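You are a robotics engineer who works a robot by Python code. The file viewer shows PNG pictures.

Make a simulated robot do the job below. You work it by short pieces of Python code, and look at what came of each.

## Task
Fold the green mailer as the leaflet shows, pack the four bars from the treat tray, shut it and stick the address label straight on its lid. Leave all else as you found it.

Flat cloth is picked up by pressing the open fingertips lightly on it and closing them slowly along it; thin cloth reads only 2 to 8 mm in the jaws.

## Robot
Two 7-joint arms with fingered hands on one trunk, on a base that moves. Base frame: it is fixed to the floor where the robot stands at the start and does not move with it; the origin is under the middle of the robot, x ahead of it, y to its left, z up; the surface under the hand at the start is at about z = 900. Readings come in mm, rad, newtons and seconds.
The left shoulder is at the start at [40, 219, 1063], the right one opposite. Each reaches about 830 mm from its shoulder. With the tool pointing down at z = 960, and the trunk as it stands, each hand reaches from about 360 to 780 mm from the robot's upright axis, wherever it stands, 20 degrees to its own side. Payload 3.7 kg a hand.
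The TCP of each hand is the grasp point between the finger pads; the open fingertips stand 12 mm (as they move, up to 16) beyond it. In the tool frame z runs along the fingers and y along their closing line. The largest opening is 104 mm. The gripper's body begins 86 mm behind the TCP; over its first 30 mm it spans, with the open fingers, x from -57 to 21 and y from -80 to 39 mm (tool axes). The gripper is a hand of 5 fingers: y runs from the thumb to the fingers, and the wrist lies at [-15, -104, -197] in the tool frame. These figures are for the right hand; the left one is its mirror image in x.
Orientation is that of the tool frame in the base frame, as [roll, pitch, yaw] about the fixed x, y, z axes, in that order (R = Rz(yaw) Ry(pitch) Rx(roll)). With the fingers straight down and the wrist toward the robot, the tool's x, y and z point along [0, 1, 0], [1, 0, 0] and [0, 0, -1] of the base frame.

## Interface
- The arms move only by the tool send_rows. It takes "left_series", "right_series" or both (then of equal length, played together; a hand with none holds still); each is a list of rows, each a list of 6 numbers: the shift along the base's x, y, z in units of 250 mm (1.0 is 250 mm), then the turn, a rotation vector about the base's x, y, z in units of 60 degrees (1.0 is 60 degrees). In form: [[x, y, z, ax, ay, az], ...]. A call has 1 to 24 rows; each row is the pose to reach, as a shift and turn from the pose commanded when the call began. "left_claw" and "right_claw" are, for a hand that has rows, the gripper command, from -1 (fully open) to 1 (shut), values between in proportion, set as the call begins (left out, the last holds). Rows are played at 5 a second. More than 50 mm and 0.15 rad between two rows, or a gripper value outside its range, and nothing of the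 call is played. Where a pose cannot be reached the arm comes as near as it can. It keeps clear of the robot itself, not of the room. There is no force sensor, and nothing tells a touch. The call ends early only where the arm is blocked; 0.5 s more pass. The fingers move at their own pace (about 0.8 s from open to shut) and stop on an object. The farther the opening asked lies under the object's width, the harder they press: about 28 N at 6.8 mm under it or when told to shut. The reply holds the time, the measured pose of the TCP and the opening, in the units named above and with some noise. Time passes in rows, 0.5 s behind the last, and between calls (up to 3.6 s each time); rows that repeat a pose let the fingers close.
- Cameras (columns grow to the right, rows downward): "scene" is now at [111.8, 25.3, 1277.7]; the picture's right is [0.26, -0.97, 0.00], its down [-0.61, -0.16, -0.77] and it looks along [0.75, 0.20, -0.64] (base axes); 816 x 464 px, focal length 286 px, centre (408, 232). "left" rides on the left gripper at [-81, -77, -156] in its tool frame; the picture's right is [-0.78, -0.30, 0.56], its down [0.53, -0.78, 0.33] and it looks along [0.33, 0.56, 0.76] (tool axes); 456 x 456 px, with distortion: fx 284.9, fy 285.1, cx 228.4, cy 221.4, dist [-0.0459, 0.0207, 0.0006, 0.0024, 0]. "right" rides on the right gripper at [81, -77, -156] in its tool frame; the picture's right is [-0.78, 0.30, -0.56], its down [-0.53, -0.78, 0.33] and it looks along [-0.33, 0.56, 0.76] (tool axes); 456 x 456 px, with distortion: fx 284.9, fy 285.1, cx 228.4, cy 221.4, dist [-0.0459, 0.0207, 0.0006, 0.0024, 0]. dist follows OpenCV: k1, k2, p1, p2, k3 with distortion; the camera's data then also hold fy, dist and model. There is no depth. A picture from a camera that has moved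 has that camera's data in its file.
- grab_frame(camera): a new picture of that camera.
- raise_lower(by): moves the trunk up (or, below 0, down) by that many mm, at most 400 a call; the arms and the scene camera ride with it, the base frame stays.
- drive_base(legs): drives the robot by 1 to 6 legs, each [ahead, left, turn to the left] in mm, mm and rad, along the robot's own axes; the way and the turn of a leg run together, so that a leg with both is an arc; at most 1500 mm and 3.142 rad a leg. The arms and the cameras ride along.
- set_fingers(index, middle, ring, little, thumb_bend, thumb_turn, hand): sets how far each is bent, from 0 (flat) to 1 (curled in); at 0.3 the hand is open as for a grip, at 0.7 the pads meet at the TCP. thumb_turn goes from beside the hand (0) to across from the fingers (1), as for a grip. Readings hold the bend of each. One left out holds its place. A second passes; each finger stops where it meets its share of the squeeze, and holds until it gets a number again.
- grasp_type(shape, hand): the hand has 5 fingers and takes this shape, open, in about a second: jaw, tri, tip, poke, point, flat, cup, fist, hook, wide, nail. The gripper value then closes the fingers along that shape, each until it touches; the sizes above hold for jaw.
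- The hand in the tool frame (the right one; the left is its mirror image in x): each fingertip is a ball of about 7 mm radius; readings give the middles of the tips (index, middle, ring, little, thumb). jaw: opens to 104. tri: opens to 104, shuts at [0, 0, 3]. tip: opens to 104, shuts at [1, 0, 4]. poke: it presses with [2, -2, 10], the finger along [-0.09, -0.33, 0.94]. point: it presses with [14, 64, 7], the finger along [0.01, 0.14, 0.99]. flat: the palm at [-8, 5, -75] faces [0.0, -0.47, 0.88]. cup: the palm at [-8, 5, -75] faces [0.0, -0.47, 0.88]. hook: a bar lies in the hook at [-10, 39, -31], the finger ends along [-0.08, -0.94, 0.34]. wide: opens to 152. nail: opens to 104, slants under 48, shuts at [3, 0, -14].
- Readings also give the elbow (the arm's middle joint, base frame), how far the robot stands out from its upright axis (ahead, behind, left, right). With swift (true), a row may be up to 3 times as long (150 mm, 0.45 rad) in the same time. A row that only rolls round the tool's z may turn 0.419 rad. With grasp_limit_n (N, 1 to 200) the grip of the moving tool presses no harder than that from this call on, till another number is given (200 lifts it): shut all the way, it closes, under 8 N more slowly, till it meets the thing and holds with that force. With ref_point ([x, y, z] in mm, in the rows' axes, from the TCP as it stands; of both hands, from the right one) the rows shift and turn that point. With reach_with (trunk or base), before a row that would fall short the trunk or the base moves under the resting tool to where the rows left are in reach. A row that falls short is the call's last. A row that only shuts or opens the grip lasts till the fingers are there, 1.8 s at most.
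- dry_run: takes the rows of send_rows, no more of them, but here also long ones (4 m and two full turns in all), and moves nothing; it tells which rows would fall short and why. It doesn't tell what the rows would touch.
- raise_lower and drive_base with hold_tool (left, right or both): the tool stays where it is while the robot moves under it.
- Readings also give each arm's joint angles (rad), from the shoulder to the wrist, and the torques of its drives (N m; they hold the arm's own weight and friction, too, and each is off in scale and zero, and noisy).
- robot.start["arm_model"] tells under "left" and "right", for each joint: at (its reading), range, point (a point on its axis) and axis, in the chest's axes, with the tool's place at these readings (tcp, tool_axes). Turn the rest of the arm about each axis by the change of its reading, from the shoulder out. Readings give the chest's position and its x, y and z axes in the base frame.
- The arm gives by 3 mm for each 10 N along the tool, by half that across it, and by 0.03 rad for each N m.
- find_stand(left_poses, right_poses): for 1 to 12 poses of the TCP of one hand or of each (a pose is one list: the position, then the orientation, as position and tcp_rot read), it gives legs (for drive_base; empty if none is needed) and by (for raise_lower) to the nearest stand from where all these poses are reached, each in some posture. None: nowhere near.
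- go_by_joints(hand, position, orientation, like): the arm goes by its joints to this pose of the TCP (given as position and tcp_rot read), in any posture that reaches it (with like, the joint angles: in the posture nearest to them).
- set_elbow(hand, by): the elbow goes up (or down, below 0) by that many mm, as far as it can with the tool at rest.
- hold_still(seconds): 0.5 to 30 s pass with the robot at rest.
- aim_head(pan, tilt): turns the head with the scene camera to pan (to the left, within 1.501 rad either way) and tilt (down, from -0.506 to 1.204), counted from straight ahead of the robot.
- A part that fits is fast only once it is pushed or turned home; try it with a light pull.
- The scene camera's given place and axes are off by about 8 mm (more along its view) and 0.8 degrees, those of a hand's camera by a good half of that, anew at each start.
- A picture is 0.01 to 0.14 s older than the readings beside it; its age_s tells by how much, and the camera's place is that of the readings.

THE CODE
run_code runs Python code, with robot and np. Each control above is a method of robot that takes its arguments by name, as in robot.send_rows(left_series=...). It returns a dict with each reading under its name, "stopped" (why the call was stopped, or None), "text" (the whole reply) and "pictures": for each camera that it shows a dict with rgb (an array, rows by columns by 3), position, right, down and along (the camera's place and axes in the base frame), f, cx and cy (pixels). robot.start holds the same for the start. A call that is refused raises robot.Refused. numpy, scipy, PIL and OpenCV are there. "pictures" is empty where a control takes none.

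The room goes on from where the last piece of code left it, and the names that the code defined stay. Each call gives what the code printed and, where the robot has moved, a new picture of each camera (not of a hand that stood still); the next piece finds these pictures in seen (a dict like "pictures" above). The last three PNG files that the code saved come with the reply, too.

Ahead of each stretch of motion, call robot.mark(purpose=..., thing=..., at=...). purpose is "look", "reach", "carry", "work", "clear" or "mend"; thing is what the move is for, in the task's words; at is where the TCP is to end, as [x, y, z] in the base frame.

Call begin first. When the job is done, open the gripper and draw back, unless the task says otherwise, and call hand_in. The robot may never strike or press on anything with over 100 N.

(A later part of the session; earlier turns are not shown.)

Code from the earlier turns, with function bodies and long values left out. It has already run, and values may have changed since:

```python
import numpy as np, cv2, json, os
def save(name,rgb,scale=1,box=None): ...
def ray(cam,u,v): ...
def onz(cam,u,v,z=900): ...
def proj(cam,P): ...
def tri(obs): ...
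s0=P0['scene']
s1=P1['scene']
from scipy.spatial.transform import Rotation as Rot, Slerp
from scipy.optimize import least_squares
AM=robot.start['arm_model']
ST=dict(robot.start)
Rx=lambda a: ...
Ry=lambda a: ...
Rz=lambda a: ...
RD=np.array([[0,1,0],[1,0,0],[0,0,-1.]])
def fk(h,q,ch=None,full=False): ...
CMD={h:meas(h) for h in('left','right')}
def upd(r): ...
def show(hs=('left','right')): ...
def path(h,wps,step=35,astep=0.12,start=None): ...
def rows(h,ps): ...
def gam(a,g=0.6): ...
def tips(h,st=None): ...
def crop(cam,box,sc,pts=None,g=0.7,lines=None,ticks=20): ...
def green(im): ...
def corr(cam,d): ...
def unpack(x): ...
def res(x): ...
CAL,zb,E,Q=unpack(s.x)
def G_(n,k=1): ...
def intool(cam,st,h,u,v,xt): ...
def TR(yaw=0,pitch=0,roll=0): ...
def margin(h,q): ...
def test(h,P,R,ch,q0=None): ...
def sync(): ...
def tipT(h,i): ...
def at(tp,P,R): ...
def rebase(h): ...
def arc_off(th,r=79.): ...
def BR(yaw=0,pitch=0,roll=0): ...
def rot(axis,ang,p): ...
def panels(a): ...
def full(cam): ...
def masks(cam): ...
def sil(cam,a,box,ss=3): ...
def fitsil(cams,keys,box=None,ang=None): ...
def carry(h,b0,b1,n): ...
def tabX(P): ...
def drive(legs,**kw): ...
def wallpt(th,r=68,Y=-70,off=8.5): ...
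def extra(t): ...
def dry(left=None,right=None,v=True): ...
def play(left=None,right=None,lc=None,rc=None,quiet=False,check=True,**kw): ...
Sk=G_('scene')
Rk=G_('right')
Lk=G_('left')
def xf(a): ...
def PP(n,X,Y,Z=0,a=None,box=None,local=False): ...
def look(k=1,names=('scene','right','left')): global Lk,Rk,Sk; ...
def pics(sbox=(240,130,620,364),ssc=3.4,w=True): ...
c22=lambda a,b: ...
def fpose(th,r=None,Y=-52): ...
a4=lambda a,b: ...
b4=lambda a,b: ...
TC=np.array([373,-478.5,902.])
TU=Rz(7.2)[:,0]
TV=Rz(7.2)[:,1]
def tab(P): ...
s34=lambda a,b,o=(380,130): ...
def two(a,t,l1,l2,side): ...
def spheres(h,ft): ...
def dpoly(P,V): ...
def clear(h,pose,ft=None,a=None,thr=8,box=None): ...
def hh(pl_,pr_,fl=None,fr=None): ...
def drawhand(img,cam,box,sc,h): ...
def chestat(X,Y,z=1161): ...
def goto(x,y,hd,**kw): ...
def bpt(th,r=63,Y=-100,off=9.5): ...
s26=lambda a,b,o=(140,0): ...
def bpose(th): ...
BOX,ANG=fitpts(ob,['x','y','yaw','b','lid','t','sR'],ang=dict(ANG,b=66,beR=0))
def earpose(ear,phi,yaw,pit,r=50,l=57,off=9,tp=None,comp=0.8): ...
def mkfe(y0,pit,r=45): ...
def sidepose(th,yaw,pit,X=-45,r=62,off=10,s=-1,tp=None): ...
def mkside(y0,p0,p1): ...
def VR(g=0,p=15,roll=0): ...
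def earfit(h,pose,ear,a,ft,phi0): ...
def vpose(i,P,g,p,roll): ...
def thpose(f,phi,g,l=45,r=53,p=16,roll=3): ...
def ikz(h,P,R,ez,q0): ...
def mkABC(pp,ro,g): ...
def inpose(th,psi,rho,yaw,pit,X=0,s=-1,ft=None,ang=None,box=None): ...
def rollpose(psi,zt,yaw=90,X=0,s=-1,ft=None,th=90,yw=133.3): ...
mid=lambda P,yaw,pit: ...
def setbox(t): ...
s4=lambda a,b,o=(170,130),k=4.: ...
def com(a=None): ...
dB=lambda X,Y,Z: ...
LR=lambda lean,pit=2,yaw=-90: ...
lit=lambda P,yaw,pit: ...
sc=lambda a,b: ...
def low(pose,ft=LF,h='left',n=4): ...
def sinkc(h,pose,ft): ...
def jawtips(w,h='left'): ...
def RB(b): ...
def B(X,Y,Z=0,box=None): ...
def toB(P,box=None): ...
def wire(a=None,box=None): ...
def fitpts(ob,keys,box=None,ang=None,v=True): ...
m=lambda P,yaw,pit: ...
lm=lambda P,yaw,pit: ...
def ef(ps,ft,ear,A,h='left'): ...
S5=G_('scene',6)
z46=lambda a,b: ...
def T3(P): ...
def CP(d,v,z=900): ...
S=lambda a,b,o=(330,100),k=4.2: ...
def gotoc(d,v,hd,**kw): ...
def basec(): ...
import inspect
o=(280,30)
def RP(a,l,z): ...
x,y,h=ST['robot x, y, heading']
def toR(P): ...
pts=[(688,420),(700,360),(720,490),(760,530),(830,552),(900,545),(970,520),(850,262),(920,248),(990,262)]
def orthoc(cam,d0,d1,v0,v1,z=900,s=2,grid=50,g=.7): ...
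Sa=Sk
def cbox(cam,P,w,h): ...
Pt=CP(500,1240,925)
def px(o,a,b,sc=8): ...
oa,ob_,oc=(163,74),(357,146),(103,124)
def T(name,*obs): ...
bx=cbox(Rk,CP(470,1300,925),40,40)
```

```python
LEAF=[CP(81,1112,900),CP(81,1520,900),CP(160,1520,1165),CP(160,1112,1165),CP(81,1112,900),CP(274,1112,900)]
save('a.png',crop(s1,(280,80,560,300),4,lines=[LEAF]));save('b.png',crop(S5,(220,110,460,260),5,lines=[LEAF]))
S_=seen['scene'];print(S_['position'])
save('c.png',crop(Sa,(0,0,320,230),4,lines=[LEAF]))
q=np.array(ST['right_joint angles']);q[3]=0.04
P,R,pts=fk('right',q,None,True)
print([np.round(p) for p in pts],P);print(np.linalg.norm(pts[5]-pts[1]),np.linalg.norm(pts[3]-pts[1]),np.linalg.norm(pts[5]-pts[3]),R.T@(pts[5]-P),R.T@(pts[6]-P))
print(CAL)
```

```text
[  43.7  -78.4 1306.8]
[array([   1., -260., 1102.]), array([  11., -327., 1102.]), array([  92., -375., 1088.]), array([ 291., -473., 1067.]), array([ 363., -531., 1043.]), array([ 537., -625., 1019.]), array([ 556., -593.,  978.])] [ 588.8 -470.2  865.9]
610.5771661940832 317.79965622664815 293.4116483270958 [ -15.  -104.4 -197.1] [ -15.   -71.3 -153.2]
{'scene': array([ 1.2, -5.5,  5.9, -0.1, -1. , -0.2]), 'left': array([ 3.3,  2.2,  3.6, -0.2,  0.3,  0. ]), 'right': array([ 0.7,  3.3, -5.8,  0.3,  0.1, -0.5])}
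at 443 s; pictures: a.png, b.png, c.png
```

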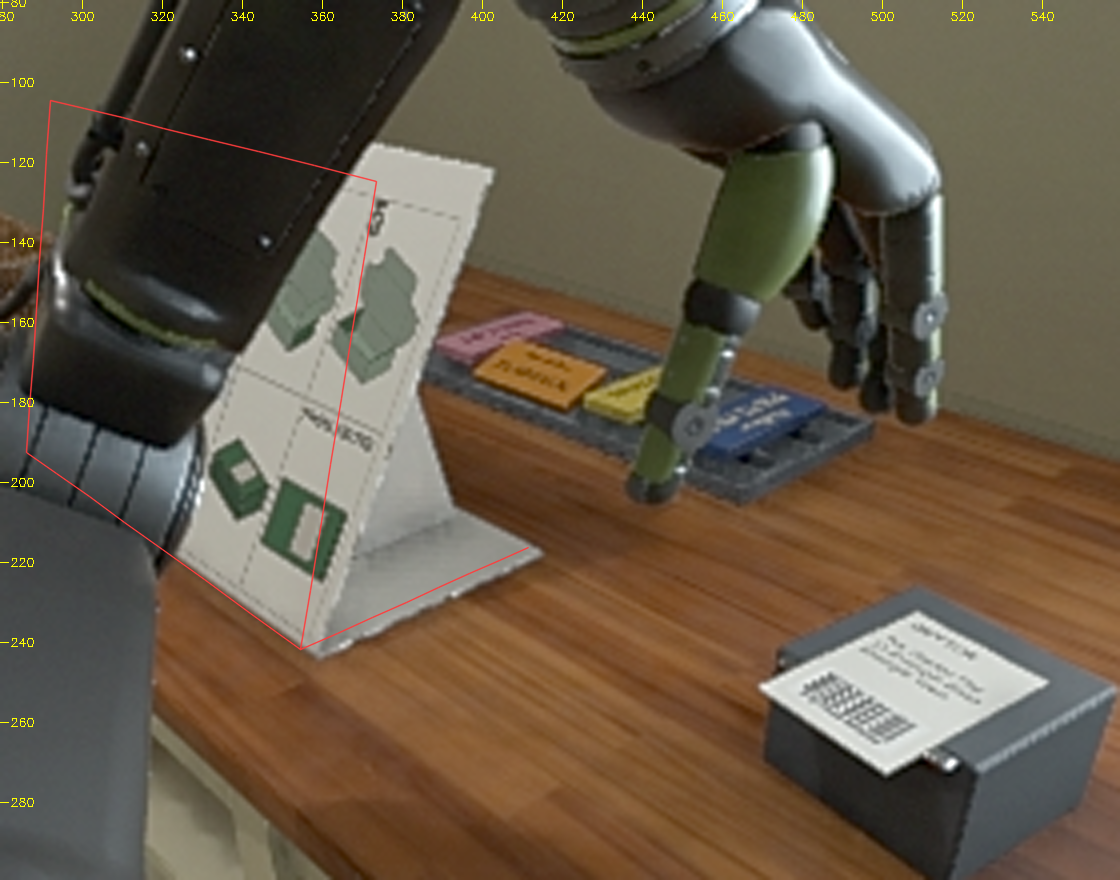

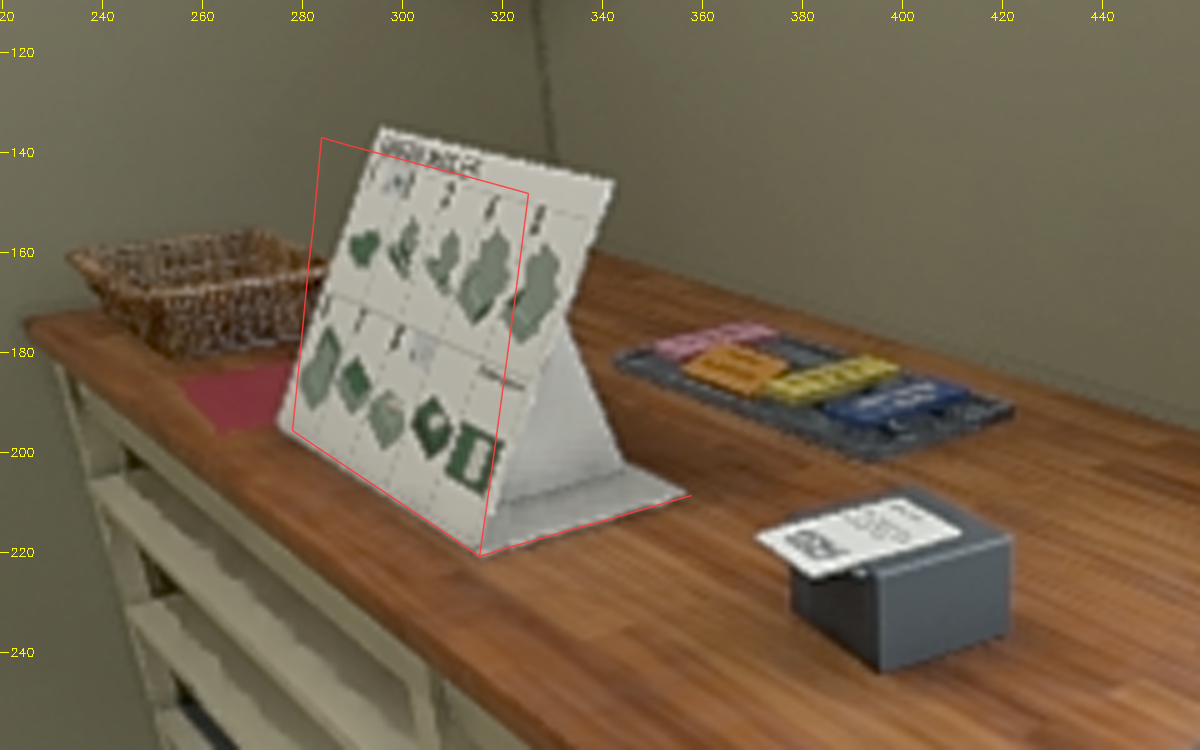

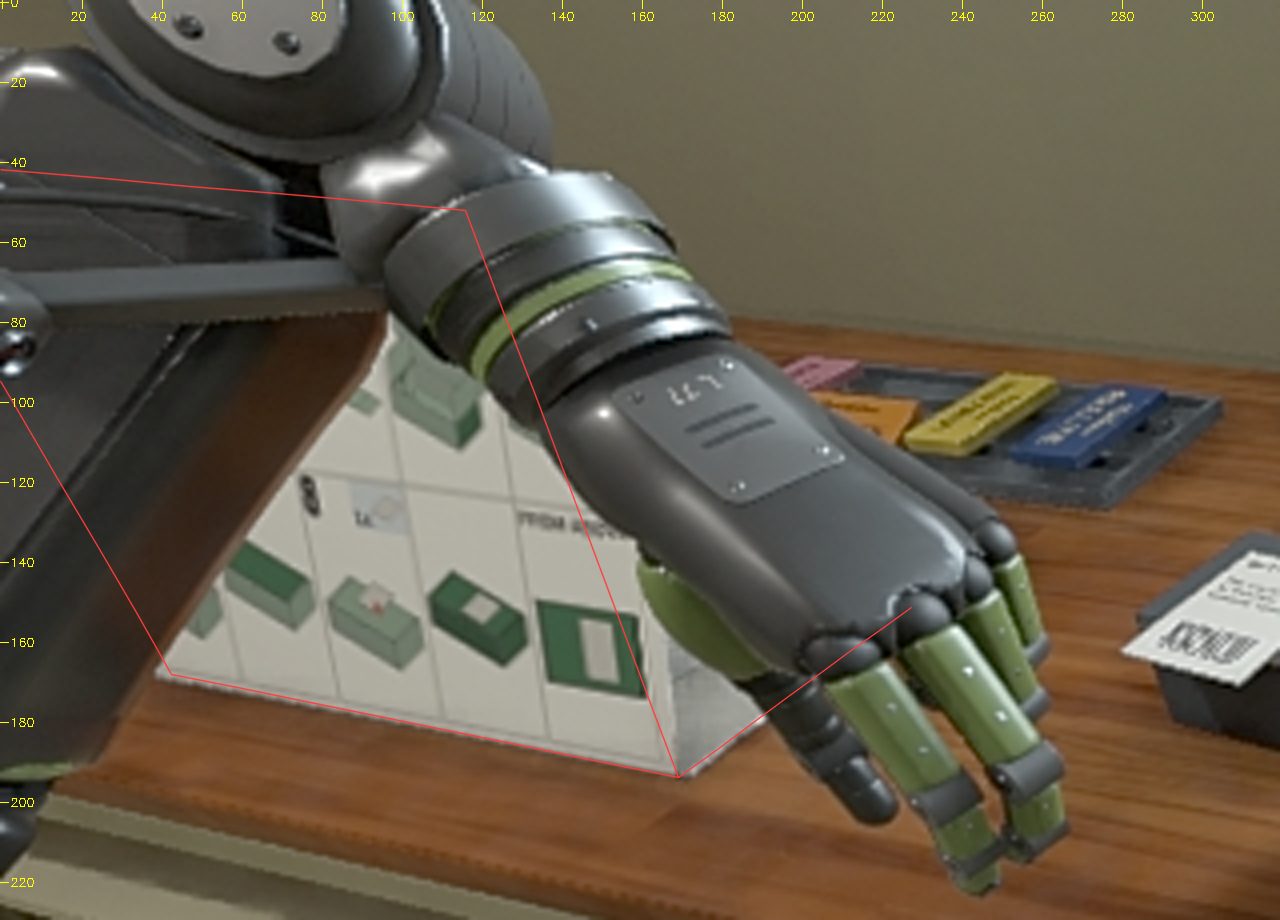

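```python
def onv(cam,u,v,v0):
    p,d=ray(cam,u,v);t=(v0-tab(p)[1])/(d@TV);X=p+d*t;return np.r_[tab(X),X[2]].round()
print(onv(S5,342.4,145.4,1112),onv(S5,295.6,135,1530),onv(s1,403,121.5,1098),onv(S_,152,45,1112),onv(S_,3,35,1525))
X,e=tri([(S5,342.4,145.4),(S_,152,45)]);print(tab(X),X[2],e)
X,e=tri([(S5,295.6,135),(S_,3,35)]);print(tab(X),X[2],e)
for nm,uv in (('tray FRb',(px(oa,912,425))),):print(nm,tab(onz(Sa,*uv,900)))
for z in (925,930,935):
  print(z,[tab(onz(Sa,*px(oa,*p),z)).round() for p in((715,308),(845,322),(1030,190),(915,175),(503,283),(612,297),(813,165),(708,152),(415,130),(330,118))])
print('right cam',[tab(onz(Rk,*px((259,15),*p,10),930)).round() for p in((335,138),(318,158),(548,330),(575,400),(312,245),(360,420),(440,275),(505,455),(420,437),(400,460))])
```

```text
[ 231. 1112. 1167.] [ 220. 1530. 1168.] [ 232. 1098. 1164.] [ 241. 1112. 1155.] [ 233. 1525. 1152.]
[ 199.2 1056.5] 1172.1584472877046 [5.1, 5.1]
[ 139.8 1324.2] 1186.8847759176917 [6.7, 6.7]
tray FRb [ 437.2 1064.8]
925 [array([ 462., 1160.]), array([ 463., 1102.]), array([ 599., 1104.]), array([ 601., 1162.]), array([ 460., 1259.]), array([ 460., 1207.]), array([ 600., 1212.]), array([ 601., 1267.]), array([ 591., 1415.]), array([ 593., 1464.])]
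930 [array([ 452., 1151.]), array([ 454., 1094.]), array([ 587., 1095.]), array([ 589., 1152.]), array([ 451., 1248.]), array([ 451., 1197.]), array([ 588., 1202.]), array([ 590., 1257.]), array([ 579., 1402.]), array([ 582., 1451.])]
935 [array([ 443., 1141.]), array([ 444., 1085.]), array([ 576., 1086.]), array([ 578., 1143.]), array([ 441., 1238.]), array([ 441., 1187.]), array([ 577., 1192.]), array([ 578., 1246.]), array([ 568., 1389.]), array([ 571., 1437.])]
right cam [array([ 462., 1475.]), array([ 445., 1439.]), array([ 587., 1477.]), array([ 590., 1428.]), array([ 426., 1351.]), array([ 428., 1237.]), array([ 511., 1431.]), array([ 519., 1313.]), array([ 463., 1265.]), array([ 446., 1232.])]
at 443 s; pictures: none, as the robot has not moved
```

```python
LEAF=[CP(81,1112,900),CP(81,1530,900),CP(232,1530,1167),CP(232,1112,1167),CP(81,1112,900),CP(274,1112,900)]
def leafpts():
    o=[]
    for t in np.linspace(0,1,16):
        for v in np.linspace(1112,1530,22): o.append(CP(81+151*t,v,900+267*t))
    for t in np.linspace(0,1,8):
        for v in np.linspace(1130,1510,16): o.append(CP(155+100*t,v,1030-130*t))
    return np.array(o)
LP=leafpts()
def chestat(d,v,hd,z): 
    return CP(d,v,z),Rz(7.2+hd)
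def armsph(h,q,ch=None,ft=None):
    P,R,p=fk(h,q,ch,True);C=[];r=[]
    for a,b,r1,r2 in((p[1],p[3],65,55),(p[3],p[5],50,46)):
        for t in np.linspace(0,1,12):C.append(a+(b-a)*t);r.append(r1+(r2-r1)*t)
    N,c,rr=spheres(h,jawtips(75,h) if ft is None else ft)
    return np.r_[np.array(C),P+c@R.T],np.r_[r,rr]
def leafclr(h,q,ch=None,ft=None):
    C,r=armsph(h,q,ch,ft);return (np.linalg.norm(C[:,None]-LP[None],axis=2).min(1)-r).min()
def ikc(h,P,R,ch,q0=None,ez=None):
    rg=np.array(AM[h]['range']);q0=np.array([1.4,.6,-.85,1.3,1.6,-1.2,.3] if q0 is None else q0)
    def f(q):
        p,r_,pts=fk(h,q,ch,True)
        z=(pts[1][2]+pts[5][2])/2-50 if ez is None else ez
        return np.r_[p-P,200*Rot.from_matrix(r_@R.T).as_rotvec(),.05*(pts[3][2]-z),.5*(q-q0)]
    s=least_squares(f,np.clip(q0,rg[:,0]+.01,rg[:,1]-.01),bounds=(rg[:,0],rg[:,1]),max_nfev=80);q=s.x;e=f(q);pts=fk(h,q,ch,True)[2]
    return q,f"e={np.linalg.norm(e[:3]):.0f}/{np.degrees(np.linalg.norm(e[3:6])/200):.0f} q={np.round(q,2).tolist()} m={margin(h,q).min():.2f} elb={tab(pts[3]).round()},{pts[3][2]:.0f} sw={np.linalg.norm(pts[5]-pts[1]):.0f} leaf={leafclr(h,q,ch):.0f}"
RC=Rz(7.2)
def Rbar(lean,tilt=0,s=1): # closing along v; s=1 right hand (fingers at +v); lean toward the robot
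    return RC@Ry(-lean)@Rx(s*tilt)@Rz(90*s)@RD
print(Rbar(25).round(2))
for vb,hd in((860,40),(900,45),(880,55),(930,55),(860,70)):
    ch=chestat(-295,vb,hd,1130);print('stand',vb,hd)
    print(' blue',ikc('right',CP(500,1123,925),Rbar(25),ch)[1])
    print(' yel ',ikc('right',CP(495,1226,925),Rbar(30),ch)[1])
    print(' or  ',ikc('right',CP(455,1280,935),RC@Rx(40)@RD,ch)[1])
    print(' box ',ikc('right',B(10,-10,15),Rz(BOX['yaw'])@Rx(-0)@RD,ch)[1])
    print(' box-',ikc('right',B(10,20,15),Rz(BOX['yaw'])@Rx(-20)@RD,ch)[1])
r=robot.dry_run(right_series=rows('right',path('right',[(CMD['right'][0]+[0,60,0],None)])));print(r['text'])
```

```text
[[-0.9 -0.1  0.4]
 [-0.1  1.   0.1]
 [-0.4  0.  -0.9]]
stand 860 40
 blue e=11/3 q=[1.48, 0.25, -0.87, 0.14, 1.32, -0.88, -1.31] m=0.10 elb=[155. 868.],1116 sw=611 leaf=138
 yel  e=37/8 q=[1.47, 0.1, -1.19, 0.13, 1.48, -0.62, -1.18] m=0.10 elb=[128. 909.],1108 sw=611 leaf=68
 or   e=21/3 q=[1.43, 0.01, -0.86, 0.13, 0.69, -0.55, 1.14] m=0.10 elb=[111. 928.],1098 sw=611 leaf=35
 box  e=11/3 q=[1.22, 2.57, -1.6, 2.29, 1.44, -0.63, 0.33] m=0.00 elb=[-186.  417.],1217 sw=290 leaf=427
 box- e=13/4 q=[1.8, 2.52, -1.71, 2.51, 0.94, -1.29, 0.41] m=0.00 elb=[-179.  409.],1072 sw=228 leaf=427
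stand 900 45
 blue e=0/0 q=[1.3, 0.54, -0.68, 0.58, 1.13, -1.05, -1.13] m=0.55 elb=[189. 856.],1072 sw=596 leaf=154
 yel  e=10/2 q=[1.48, 0.25, -1.0, 0.14, 1.34, -0.76, -1.24] m=0.10 elb=[152. 948.],1113 sw=611 leaf=57
 or   e=0/0 q=[1.27, 0.31, -0.77, 0.6, 0.61, -0.8, 1.22] m=0.56 elb=[158. 921.],1054 sw=595 leaf=56
 box  e=30/7 q=[2.58, 2.57, -1.4, 2.04, 1.11, -2.01, -0.24] m=0.00 elb=[-75. 541.],915 sw=353 leaf=376
 box- e=5/1 q=[-0.3, 2.57, -1.63, 2.5, -0.88, -0.91, 3.0] m=0.00 elb=[ 74. 689.],1375 sw=231 leaf=376
stand 880 55
 blue e=0/0 q=[1.23, 0.88, -0.87, 0.85, 1.32, -1.0, -0.95] m=0.81 elb=[218. 820.],1071 sw=572 leaf=155
 yel  e=0/0 q=[1.31, 0.45, -0.34, 0.43, 0.71, -0.96, -1.13] m=0.40 elb=[178. 943.],1075 sw=604 leaf=73
 or   e=0/0 q=[1.23, 0.64, -0.97, 0.86, 0.71, -0.84, 1.45] m=0.83 elb=[197. 893.],1053 sw=571 leaf=72
 box  e=0/0 q=[-1.15, 2.11, -1.74, 2.16, 1.91, 1.79, 0.7] m=0.00 elb=[215. 733.],1193 sw=324 leaf=319
 box- e=1/0 q=[-0.12, 2.54, -1.95, 2.5, -0.97, -0.9, 3.0] m=0.00 elb=[ 80. 692.],1380 sw=231 leaf=355
stand 930 55
 blue e=0/0 q=[1.15, 1.04, -0.87, 1.0, 1.4, -0.99, -0.94] m=0.97 elb=[219. 818.],1070 sw=554 leaf=155
 yel  e=0/0 q=[1.25, 0.75, -0.88, 0.79, 1.17, -0.92, -0.9] m=0.76 elb=[211. 909.],1067 sw=578 leaf=97
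 or   e=0/0 q=[1.18, 0.83, -1.02, 1.1, 0.76, -0.86, 1.53] m=1.06 elb=[212. 884.],1053 sw=541 leaf=78
 box  e=0/0 q=[-1.15, 1.97, -1.79, 1.98, 1.93, 1.83, 0.76] m=0.00 elb=[208. 742.],1177 sw=369 leaf=295
 box- e=1/0 q=[0.13, 2.57, -2.11, 2.35, -1.11, -0.74, 3.0] m=0.00 elb=[ 36. 692.],1383 sw=273 leaf=318
stand 860 70
 blue e=0/0 q=[0.82, 1.27, -0.55, 1.09, 1.37, -0.97, -0.84] m=1.03 elb=[237. 801.],1071 sw=543 leaf=155
 yel  e=0/0 q=[1.14, 1.0, -0.8, 0.87, 1.15, -0.92, -0.79] m=0.83 elb=[228. 893.],1067 sw=570 leaf=106
 or   e=0/0 q=[1.03, 1.04, -0.86, 1.14, 0.72, -0.89, 1.61] m=1.10 elb=[229. 876.],1053 sw=535 leaf=82
 box  e=3/1 q=[0.37, 2.57, -2.57, 2.07, 1.37, 0.86, 0.64] m=0.00 elb=[ 59. 655.],1366 sw=348 leaf=318
 box- e=1/0 q=[0.21, 2.57, -2.45, 2.43, -1.11, -0.87, 3.0] m=0.00 elb=[ 74. 694.],1380 sw=252 leaf=318
every row is in reach
right fingertips at the last pose, as now bent (base frame): [[371.0, -20.0, 1062.0], [389.0, -24.0, 1060.0], [404.0, -27.0, 1066.0], [419.0, -29.0, 1078.0], [364.0, -85.0, 1060.0]]
at 443 s; pictures: scene
```

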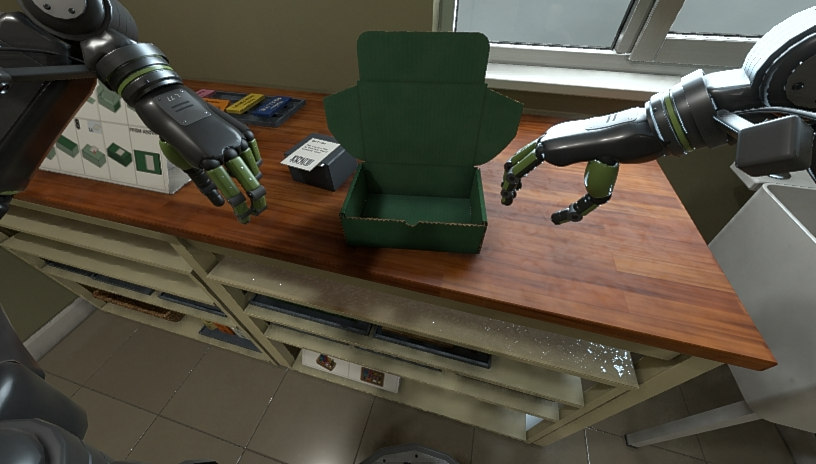

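```python
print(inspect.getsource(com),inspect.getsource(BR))
look(2)
ob=[(Sk,'f',-159,120.5,s34(208,637,o)),(Sk,'f',-159,-120.5,s34(699,664,o)),(Sk,'floor',-80,124,s34(230,734,o)),(Sk,'floor',-80,-124,s34(677,761,o)),(Sk,'lid',159.5,-112.5,s34(661,464,o)),
(Sk,'lid',314.5,-112.5,s34(700,182,o)),(Sk,'lid',314.5,112.5,s34(264,172,o)),
(Rk,'f',-159,120.5,c22(421,203)),(Rk,'f',-159,-120.5,c22(472,556)),(Rk,'floor',-80,-124,c22(401,605)),(Rk,'floor',-80,124,c22(371,281)),(Rk,'lid',314.5,112.5,c22(779,160)),(Rk,'lid',314.5,-112.5,c22(946,459))]
b,a=fitpts(ob,['x','y','yaw','lid']);BOX.update(b);ANG.update(a)
print(com(ANG) if True else 0)
P0,R0=CMD['right'];print(toB(P0),(RB(BOX).T@R0).round(2))
Rg=Rz(BOX['yaw']+90)@RD
Pa=B(6,-136,125);Pb=B(6,-138,40)
pr=path('right',[(Pa,Rg),(Pb,Rg,25),(B(6,-149,40),Rg,8),(B(6,-149-170,40),Rg,18)])
for p in pr[:12]:print(toB(p[0]).round(),clear('right',p))
print(len(pr),dry(None,pr))
for p in (pr[8],pr[-1]):print(ikc('right',*p,None,ST['right_joint angles'])[1])
```

```text
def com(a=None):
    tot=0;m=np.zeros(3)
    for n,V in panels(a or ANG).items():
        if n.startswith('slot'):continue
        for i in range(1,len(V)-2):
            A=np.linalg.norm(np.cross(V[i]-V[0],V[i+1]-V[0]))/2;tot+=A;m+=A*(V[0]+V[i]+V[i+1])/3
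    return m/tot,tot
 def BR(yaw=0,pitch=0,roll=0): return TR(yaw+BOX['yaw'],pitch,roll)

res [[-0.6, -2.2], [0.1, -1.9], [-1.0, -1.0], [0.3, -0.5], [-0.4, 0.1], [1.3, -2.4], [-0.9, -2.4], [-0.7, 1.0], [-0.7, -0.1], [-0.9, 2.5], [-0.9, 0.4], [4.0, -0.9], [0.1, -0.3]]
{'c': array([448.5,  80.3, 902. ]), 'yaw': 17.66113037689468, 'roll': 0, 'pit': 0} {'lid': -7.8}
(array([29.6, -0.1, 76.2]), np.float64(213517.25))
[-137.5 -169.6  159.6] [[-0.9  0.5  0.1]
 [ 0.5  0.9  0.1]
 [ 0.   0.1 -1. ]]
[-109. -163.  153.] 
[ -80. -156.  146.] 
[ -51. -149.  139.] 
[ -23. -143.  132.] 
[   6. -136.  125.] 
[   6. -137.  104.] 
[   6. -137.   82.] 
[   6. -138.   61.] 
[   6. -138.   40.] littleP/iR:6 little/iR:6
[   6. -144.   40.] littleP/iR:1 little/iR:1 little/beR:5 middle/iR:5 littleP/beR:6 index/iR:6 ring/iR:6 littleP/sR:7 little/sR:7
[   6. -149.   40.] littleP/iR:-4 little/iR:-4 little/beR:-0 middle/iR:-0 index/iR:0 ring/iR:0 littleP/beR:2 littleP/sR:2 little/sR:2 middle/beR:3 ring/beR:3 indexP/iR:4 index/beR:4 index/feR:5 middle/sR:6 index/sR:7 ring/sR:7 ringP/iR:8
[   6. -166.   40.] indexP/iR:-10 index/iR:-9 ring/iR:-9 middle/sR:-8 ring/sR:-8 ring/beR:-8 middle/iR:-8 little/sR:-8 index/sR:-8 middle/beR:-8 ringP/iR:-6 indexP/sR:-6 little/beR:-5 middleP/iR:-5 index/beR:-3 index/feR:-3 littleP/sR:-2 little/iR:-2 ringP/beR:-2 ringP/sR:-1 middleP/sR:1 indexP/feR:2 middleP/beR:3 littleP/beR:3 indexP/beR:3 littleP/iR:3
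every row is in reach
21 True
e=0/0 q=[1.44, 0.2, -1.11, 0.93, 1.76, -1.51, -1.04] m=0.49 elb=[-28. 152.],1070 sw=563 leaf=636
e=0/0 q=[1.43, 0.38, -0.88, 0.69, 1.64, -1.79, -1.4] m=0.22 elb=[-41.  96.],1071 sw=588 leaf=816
at 443 s; pictures: scene
```

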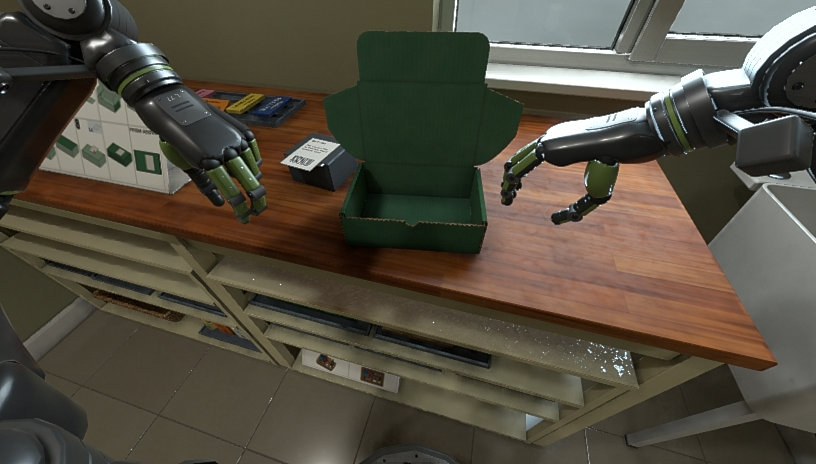

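```python
Pa=B(2,-130,115);Pb=B(4,-133,40);Pe=B(4,-149-170,40)
robot.mark(purpose='carry',thing='green mailer',at=[float(x) for x in Pe])
pr=path('right',[(Pa,Rg),(Pb,Rg,25),(B(4,-151,40),Rg,9),(B(4,-175,40),Rg,12),(B(4,-305,40),Rg,19),(Pe,Rg,8)])
play(right=pr)
BOX['c']=B(0,-170,0)
look(2);pics((330,30,670,330))
```

```text
right p [ 547.9 -219.4  941.6] err [-1.2  3.1 -0.4] rerr [-0.  -0.2 -0.3] w 48.9 q [1.42, 0.41, -0.93, 0.74, 1.69, -1.75, -1.38] elb [320.1, -398.3, 1072.4]
t 447.9 stopped None chest [-57.6, -114.3, 1107.0]
at 448 s; pictures: scene, right, a.png, b.png, c.png
```

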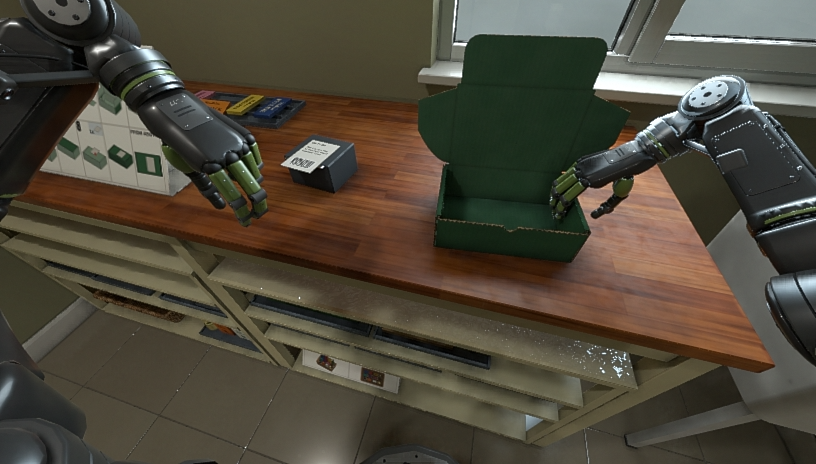

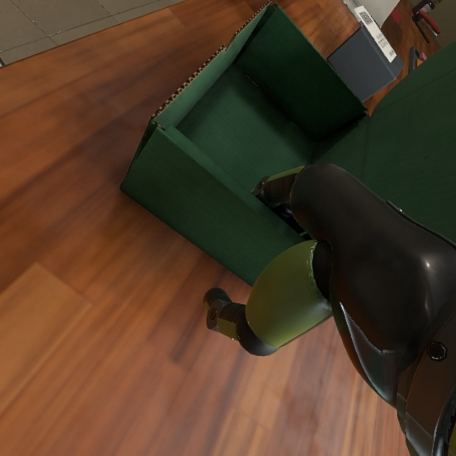

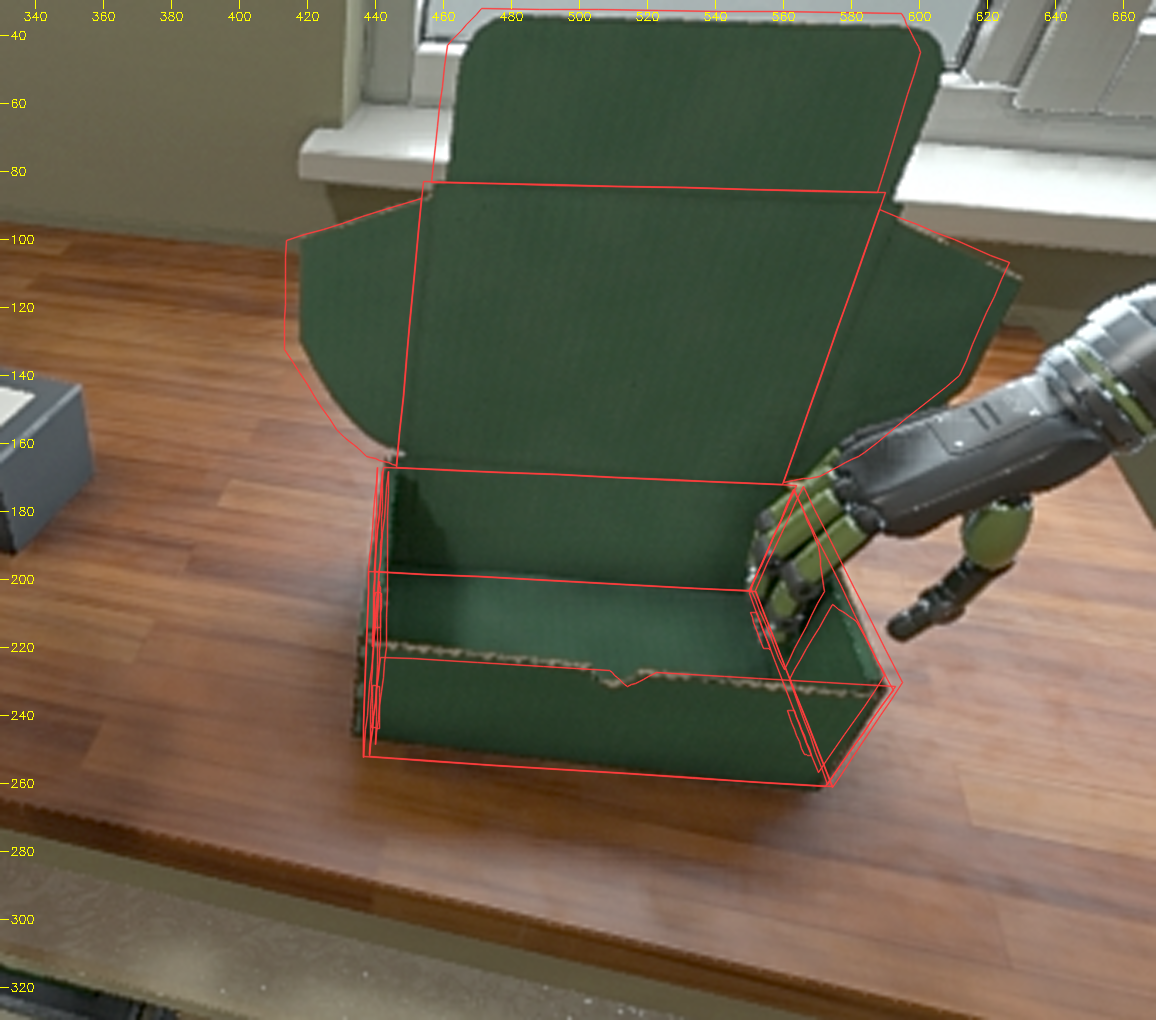

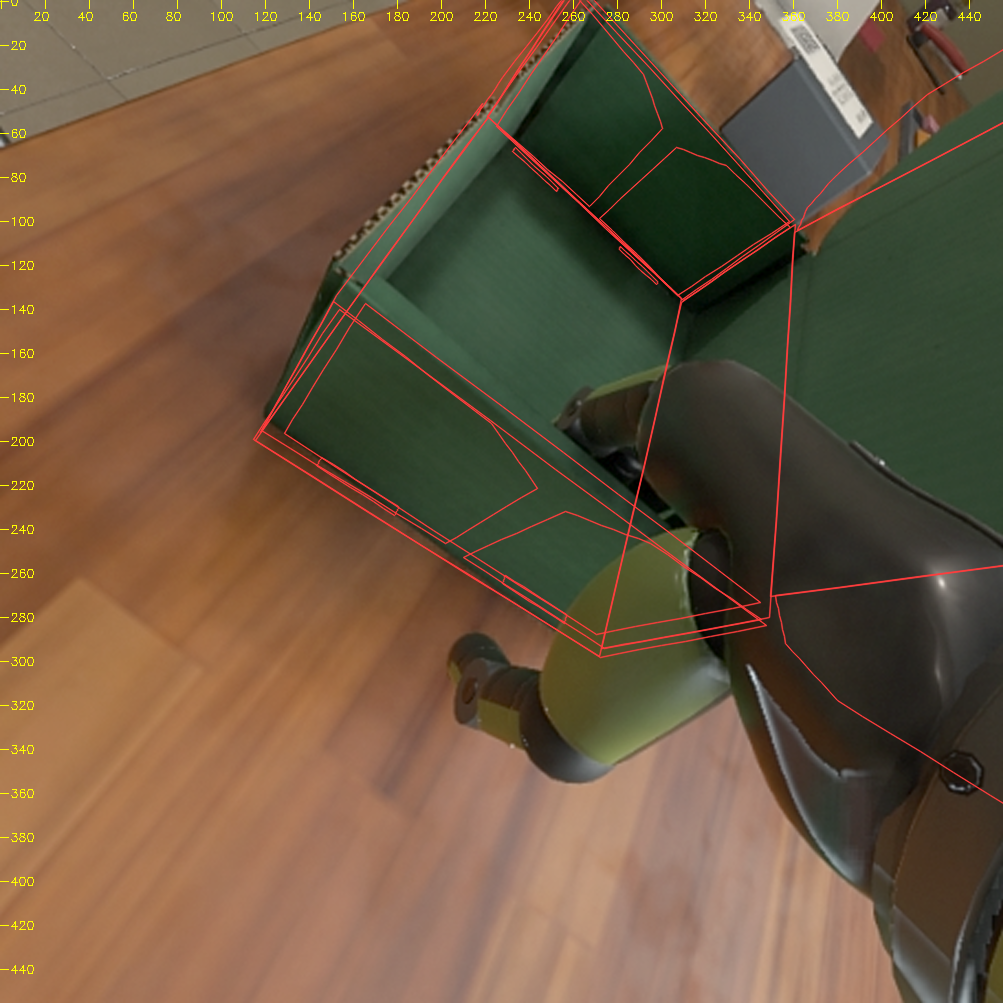

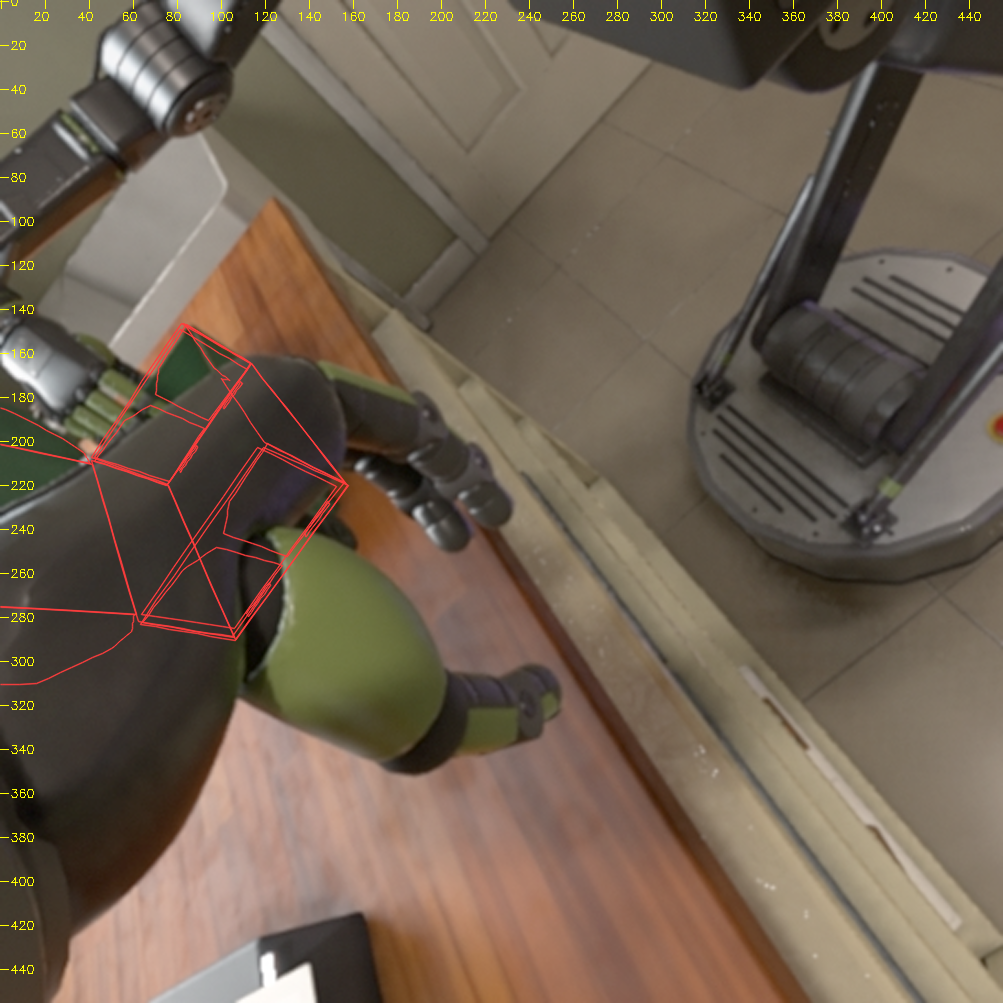

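```python
o=(330,30)
ob=[(Sk,'f',-159,120.5,s34(364,644,o)),(Sk,'f',-159,-120.5,s34(878,693,o)),(Sk,'floor',-80,124,s34(355,735,o)),(Sk,'floor',-80,-124,s34(822,789,o)),(Sk,'lid',159.5,112.5,s34(404,454,o)),
(Sk,'lid',314.5,-112.5,s34(902,204,o)),(Sk,'lid',314.5,112.5,s34(442,183,o)),(Sk,'lfR',285,-181.5,s34(1021,279,o)),(Sk,'lfL',285,181.5,s34(300,240,o)),
(Rk,'f',-159,-120.5,c22(336,263)),(Rk,'floor',-80,-124,c22(264,415)),(Rk,'lid',159.5,112.5,c22(812,254))]
b,a=fitpts(ob,['x','y','yaw','lid']);BOX.update(b);ANG.update(a);print(tab(BOX['c']))
DISP=np.array([CP(d,v,z) for d in np.linspace(160,305,9) for v in np.linspace(740,875,8) for z in (940,975)])
def boxpts(a=None,box=None):
    o=[]
    for n,V in panels(ANG if a is None else a).items():
        if n not in('f','b','lid','t','lfL','lfR','sL','sR'):continue
        for i in range(1,len(V)-2):
            for s in np.linspace(0,1,13):
                for t in np.linspace(0,1-s,max(1,int(13*(1-s)))):o.append(V[0]+s*(V[i]-V[0])+t*(V[i+1]-V[0]))
    b=box or BOX
    return b['c']+np.array(o)@RB(b).T
from scipy.spatial import cKDTree
def obst():
    global OBS
    OBS={'leaf':cKDTree(LP),'disp':cKDTree(DISP),'box':cKDTree(boxpts())}
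obst()
def wclr(h,q,ch=None,ft=None,bar=None):
    C,r=armsph(h,q,ch,ft)
    if bar is not None:
        P,R=fk(h,q,ch);bp=P+bar@R.T;C=np.r_[C,bp];r=np.r_[r,np.full(len(bp),3.)]
    out={}
    for n,t in OBS.items():
        d=t.query(C)[0]-r;i=d.argmin();out[n]=(int(d[i]),'up' if i<12 else 'fore' if i<24 else 'hand')
    return out
def ikn(h,P,R,ch=None,q0=None,q3=-.85):
    rg=np.array(AM[h]['range']);q0=np.array(ST[h+'_joint angles'] if q0 is None else q0)
    def f(q):
        p,r_=fk(h,q,ch);return np.r_[p-P,200*Rot.from_matrix(r_@R.T).as_rotvec(),2*(q[2]-q3),.5*(q-q0)]
    s=least_squares(f,np.clip(q0,rg[:,0]+.01,rg[:,1]-.01),bounds=(rg[:,0],rg[:,1]),max_nfev=60);return s.x,np.linalg.norm(f(s.x)[:6])
def sim(h,ps,ch=None,q0=None,ft=None,bar=None,every=1):
    q=q0
    for p in ps[::every]+([ps[-1]] if (len(ps)-1)%every else []):
        q,e=ikn(h,*p,ch,q);pts=fk(h,q,ch,True)[2]
        print(tab(p[0]).round(),p[0][2].round(),f'e{e:.0f} m{margin(h,q).min():.2f}({margin(h,q).argmin()+1}) sw{np.linalg.norm(pts[5]-pts[1]):.0f} elb',tab(pts[3]).round(),pts[3][2].round(),wclr(h,q,ch,ft,bar))
    return q
A_=(-298,940,55);C_=(-440,640,22);ZC=1190
chA=chestat(*A_,ZC);chC=chestat(*C_,ZC)
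def rel(p,ch): return (ch[1].T@(p[0]-ch[0]),ch[1].T@p[1])
def absl(p,ch): return (ch[0]+ch[1]@p[0],ch[1]@p[1])
hov=(B(-120,20,135),BR(10,0,0));car=rel(hov,chC);print(car[0]);cA=absl(car,chA)
BAR=np.array([[x,y,0] for x in np.linspace(-95,60,8) for y in(-28,28)])
print('pick');q=sim('right',path('right',[(CP(470,1100,1000),Rbar(25)),(CP(500,1123,925),None)],step=70,astep=.3,start=cA),chA,[1.4,.6,-.85,1.3,1.6,-1.2,.3],bar=BAR)
print('drive');qc,e=ikn('right',*cA,chA,q)
for t in np.linspace(0,1,7):
    ch=chestat(*(np.array(A_)*(1-t)+t*np.array(C_)),ZC);print(tab(fk('right',qc,ch)[0]).round(),wclr('right',qc,ch,bar=BAR))
print('place');sim('right',path('right',[(B(5,0,110),BR()),(B(10,0,15),None)],step=70,start=hov),chC,qc);
```

```text
res [[0.1, -2.5], [0.4, -0.5], [-1.6, 0.0], [-1.1, 0.8], [-0.0, 0.4], [2.3, -0.6], [-2.4, -1.3], [4.6, -0.5], [-0.8, -2.2], [0.9, 0.4], [-3.7, 0.0], [-1.4, -0.5]]
{'c': array([504.2, -78.5, 902. ]), 'yaw': 13.28644811398482, 'roll': 0, 'pit': 0} {'lid': -2.9}
[180.3 380.4]
[ 367.9 -420.9 -153. ]
pick
[ 311. 1025.] 1028.0 e0 m0.49(4) sw357 elb [158. 655.] 1214.0 {'leaf': (97, 'hand'), 'disp': (112, 'hand'), 'box': (109, 'up')}
[ 364. 1050.] 1018.0 e0 m0.71(4) sw409 elb [180. 687.] 1185.0 {'leaf': (78, 'hand'), 'disp': (136, 'hand'), 'box': (102, 'up')}
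[ 417. 1075.] 1009.0 e0 m0.96(4) sw463 elb [198. 727.] 1159.0 {'leaf': (83, 'hand'), 'disp': (129, 'up'), 'box': (118, 'up')}
[ 470. 1100.] 1000.0 e0 m1.02(6) sw518 elb [211. 776.] 1139.0 {'leaf': (114, 'hand'), 'disp': (109, 'up'), 'box': (157, 'up')}
[ 485. 1111.] 962.0 e0 m1.08(6) sw537 elb [212. 797.] 1124.0 {'leaf': (132, 'hand'), 'disp': (93, 'up'), 'box': (175, 'up')}
[ 500. 1123.] 925.0 e0 m0.93(4) sw559 elb [211. 824.] 1108.0 {'leaf': (155, 'hand'), 'disp': (78, 'up'), 'box': (201, 'up')}
drive
[ 258. 1000.] {'leaf': (78, 'hand'), 'disp': (71, 'hand'), 'box': (136, 'up')}
[237. 896.] {'leaf': (157, 'hand'), 'disp': (50, 'hand'), 'box': (148, 'up')}
[212. 793.] {'leaf': (254, 'hand'), 'disp': (47, 'hand'), 'box': (128, 'hand')}
[181. 690.] {'leaf': (353, 'hand'), 'disp': (52, 'hand'), 'box': (44, 'hand')}
[145. 587.] {'leaf': (455, 'hand'), 'disp': (104, 'hand'), 'box': (35, 'hand')}
[104. 487.] {'leaf': (558, 'hand'), 'disp': (201, 'hand'), 'box': (42, 'hand')}
[ 59. 388.] {'leaf': (660, 'hand'), 'disp': (304, 'hand'), 'box': (42, 'hand')}
place
[122. 384.] 1024.0 e0 m0.50(4) sw360 elb [-199.  157.] 1203.0 {'leaf': (660, 'hand'), 'disp': (336, 'hand'), 'box': (35, 'hand')}
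[185. 381.] 1012.0 e0 m0.74(4) sw416 elb [-151.  183.] 1167.0 {'leaf': (640, 'hand'), 'disp': (328, 'hand'), 'box': (15, 'hand')}
[188. 381.] 964.0 e0 m0.75(4) sw419 elb [-152.  183.] 1158.0 {'leaf': (635, 'hand'), 'disp': (302, 'hand'), 'box': (9, 'hand')}
[190. 381.] 917.0 e0 m0.79(4) sw427 elb [-150.  187.] 1143.0 {'leaf': (631, 'hand'), 'disp': (281, 'hand'), 'box': (7, 'hand')}
at 448 s; pictures: none, as the robot has not moved
```

```python
C_=(-465,640,22);chC=chestat(*C_,ZC)
car2=rel((CP(235,975,1045),Rbar(20)),chA);print(car2[0])
b0=basec();ch0=chestat(*b0,ZC);p2=absl(car2,ch0);print(tab(p2[0]))
P0,R0=CMD['right'];Pl=P0+dB(-3,14,0)+[0,0,ZC-1107]
q=sim('right',path('right',[(Pl+dB(-60,0,15),None),p2],step=70,astep=.3,start=(Pl,R0)),ch0,ft=ST['right_fingertips'])
M_=(-450,700,28)
for a_,b_ in((b0,M_),(M_,A_)):
  for t in np.linspace(0,1,6):
    ch=chestat(*(np.array(a_)*(1-t)+t*np.array(b_)),ZC);print(tab(fk('right',q,ch)[0]).round(),wclr('right',q,ch),wclr('left',ST['left_joint angles'],ch)['leaf'])
```

```text
[ 334.4 -416.5 -145. ]
[-44.2   3.3]
[143. 239.] 1040.0 e0 m0.26(6) sw524 elb [-75.  35.] 1127.0 {'leaf': (806, 'hand'), 'disp': (445, 'hand'), 'box': (52, 'hand')}
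[105. 192.] 1041.0 e0 m0.44(6) sw460 elb [-133.  -35.] 1125.0 {'leaf': (855, 'hand'), 'disp': (493, 'hand'), 'box': (49, 'hand')}
[ 68. 145.] 1042.0 e0 m0.62(6) sw402 elb [-204.  -86.] 1143.0 {'leaf': (907, 'hand'), 'disp': (545, 'hand'), 'box': (83, 'hand')}
[31. 98.] 1043.0 e0 m0.46(4) sw352 elb [-285. -116.] 1176.0 {'leaf': (961, 'hand'), 'disp': (600, 'hand'), 'box': (136, 'hand')}
[-7. 50.] 1044.0 e0 m0.31(4) sw311 elb [-368. -119.] 1226.0 {'leaf': (984, 'up'), 'disp': (656, 'hand'), 'box': (191, 'hand')}
[-44.   3.] 1045.0 e0 m0.20(4) sw282 elb [-438.  -88.] 1296.0 {'leaf': (984, 'up'), 'disp': (706, 'up'), 'box': (248, 'hand')}
[-44.   3.] {'leaf': (984, 'up'), 'disp': (706, 'up'), 'box': (248, 'hand')} (361, 'fore')
[-20.  94.] {'leaf': (927, 'up'), 'disp': (622, 'hand'), 'box': (161, 'hand')} (351, 'fore')
[  1. 189.] {'leaf': (869, 'up'), 'disp': (524, 'hand'), 'box': (93, 'hand')} (346, 'hand')
[ 18. 286.] {'leaf': (778, 'hand'), 'disp': (425, 'hand'), 'box': (70, 'hand')} (362, 'hand')
[ 32. 387.] {'leaf': (675, 'hand'), 'disp': (328, 'hand'), 'box': (59, 'hand')} (378, 'hand')
[ 41. 489.] {'leaf': (571, 'hand'), 'disp': (233, 'hand'), 'box': (60, 'hand')} (416, 'hand')
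[ 41. 489.] {'leaf': (571, 'hand'), 'disp': (233, 'hand'), 'box': (60, 'hand')} (416, 'hand')
[ 89. 584.] {'leaf': (469, 'hand'), 'disp': (133, 'hand'), 'box': (67, 'hand')} (424, 'hand')
[132. 681.] {'leaf': (368, 'hand'), 'disp': (59, 'hand'), 'box': (134, 'hand')} (433, 'hand')
[171. 779.] {'leaf': (267, 'hand'), 'disp': (54, 'hand'), 'box': (175, 'hand')} (443, 'hand')
[206. 877.] {'leaf': (170, 'hand'), 'disp': (57, 'hand'), 'box': (196, 'fore')} (454, 'hand')
[235. 975.] {'leaf': (82, 'hand'), 'disp': (77, 'hand'), 'box': (182, 'up')} (465, 'hand')
at 448 s; pictures: none, as the robot has not moved
```

```python
car2=rel((CP(295,975,1045),Rbar(15)),chA);p2=absl(car2,ch0);print(tab(p2[0]))
q,e=ikn('right',*p2,ch0);M_=(-495,700,26)
for a_,b_ in((b0,M_),(M_,A_)):
  for t in np.linspace(0,1,6):
    ch=chestat(*(np.array(a_)*(1-t)+t*np.array(b_)),ZC);print(tab(fk('right',q,ch)[0]).round(),wclr('right',q,ch))
robot.mark(purpose='clear',thing='green mailer',at=[float(x) for x in Pl])
play(right=path('right',[(P0+dB(-3,14,12),None,10)]),quiet=True)
upd(robot.raise_lower(by=ZC-ST['chest position'][2]));sync();show()
print(toB(CMD['right'][0]))
```

```text
[ -9.2 -45.4]
[ -9. -45.] {'leaf': (984, 'up'), 'disp': (706, 'up'), 'box': (277, 'hand')}
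[ 8. 46.] {'leaf': (932, 'up'), 'disp': (665, 'hand'), 'box': (186, 'hand')}
[ 21. 141.] {'leaf': (880, 'up'), 'disp': (568, 'hand'), 'box': (104, 'hand')}
[ 32. 239.] {'leaf': (826, 'hand'), 'disp': (469, 'hand'), 'box': (64, 'hand')}
[ 38. 340.] {'leaf': (723, 'hand'), 'disp': (370, 'hand'), 'box': (58, 'hand')}
[ 41. 443.] {'leaf': (618, 'hand'), 'disp': (274, 'hand'), 'box': (54, 'hand')}
[ 41. 443.] {'leaf': (618, 'hand'), 'disp': (274, 'hand'), 'box': (54, 'hand')}
[103. 547.] {'leaf': (506, 'hand'), 'disp': (161, 'hand'), 'box': (51, 'hand')}
[160. 652.] {'leaf': (396, 'hand'), 'disp': (69, 'hand'), 'box': (75, 'fore')}
[211. 759.] {'leaf': (290, 'hand'), 'disp': (55, 'hand'), 'box': (57, 'up')}
[256. 867.] {'leaf': (191, 'hand'), 'disp': (49, 'fore'), 'box': (121, 'up')}
[295. 975.] {'leaf': (106, 'hand'), 'disp': (-27, 'up'), 'box': (172, 'up')}
left p [ 227.6  257.7 1141.7] err [0. 0. 0.] rerr [0. 0. 0.] w 45.0 q [1.36, 1.3, -0.8, 1.78, 2.29, -1.87, -1.03] elb [8.0, 419.7, 1184.0]
right p [ 543.7 -206.7 1035.8] err [0. 0. 0.] rerr [0. 0. 0.] w 49.1 q [1.43, 0.41, -0.94, 0.79, 1.71, -1.75, -1.32] elb [317.7, -399.5, 1158.5]
t 450.4 stopped None chest [-56.4, -114.0, 1190.7]
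[   9.  -133.8  133.8]
at 450 s; pictures: scene, right, left
```

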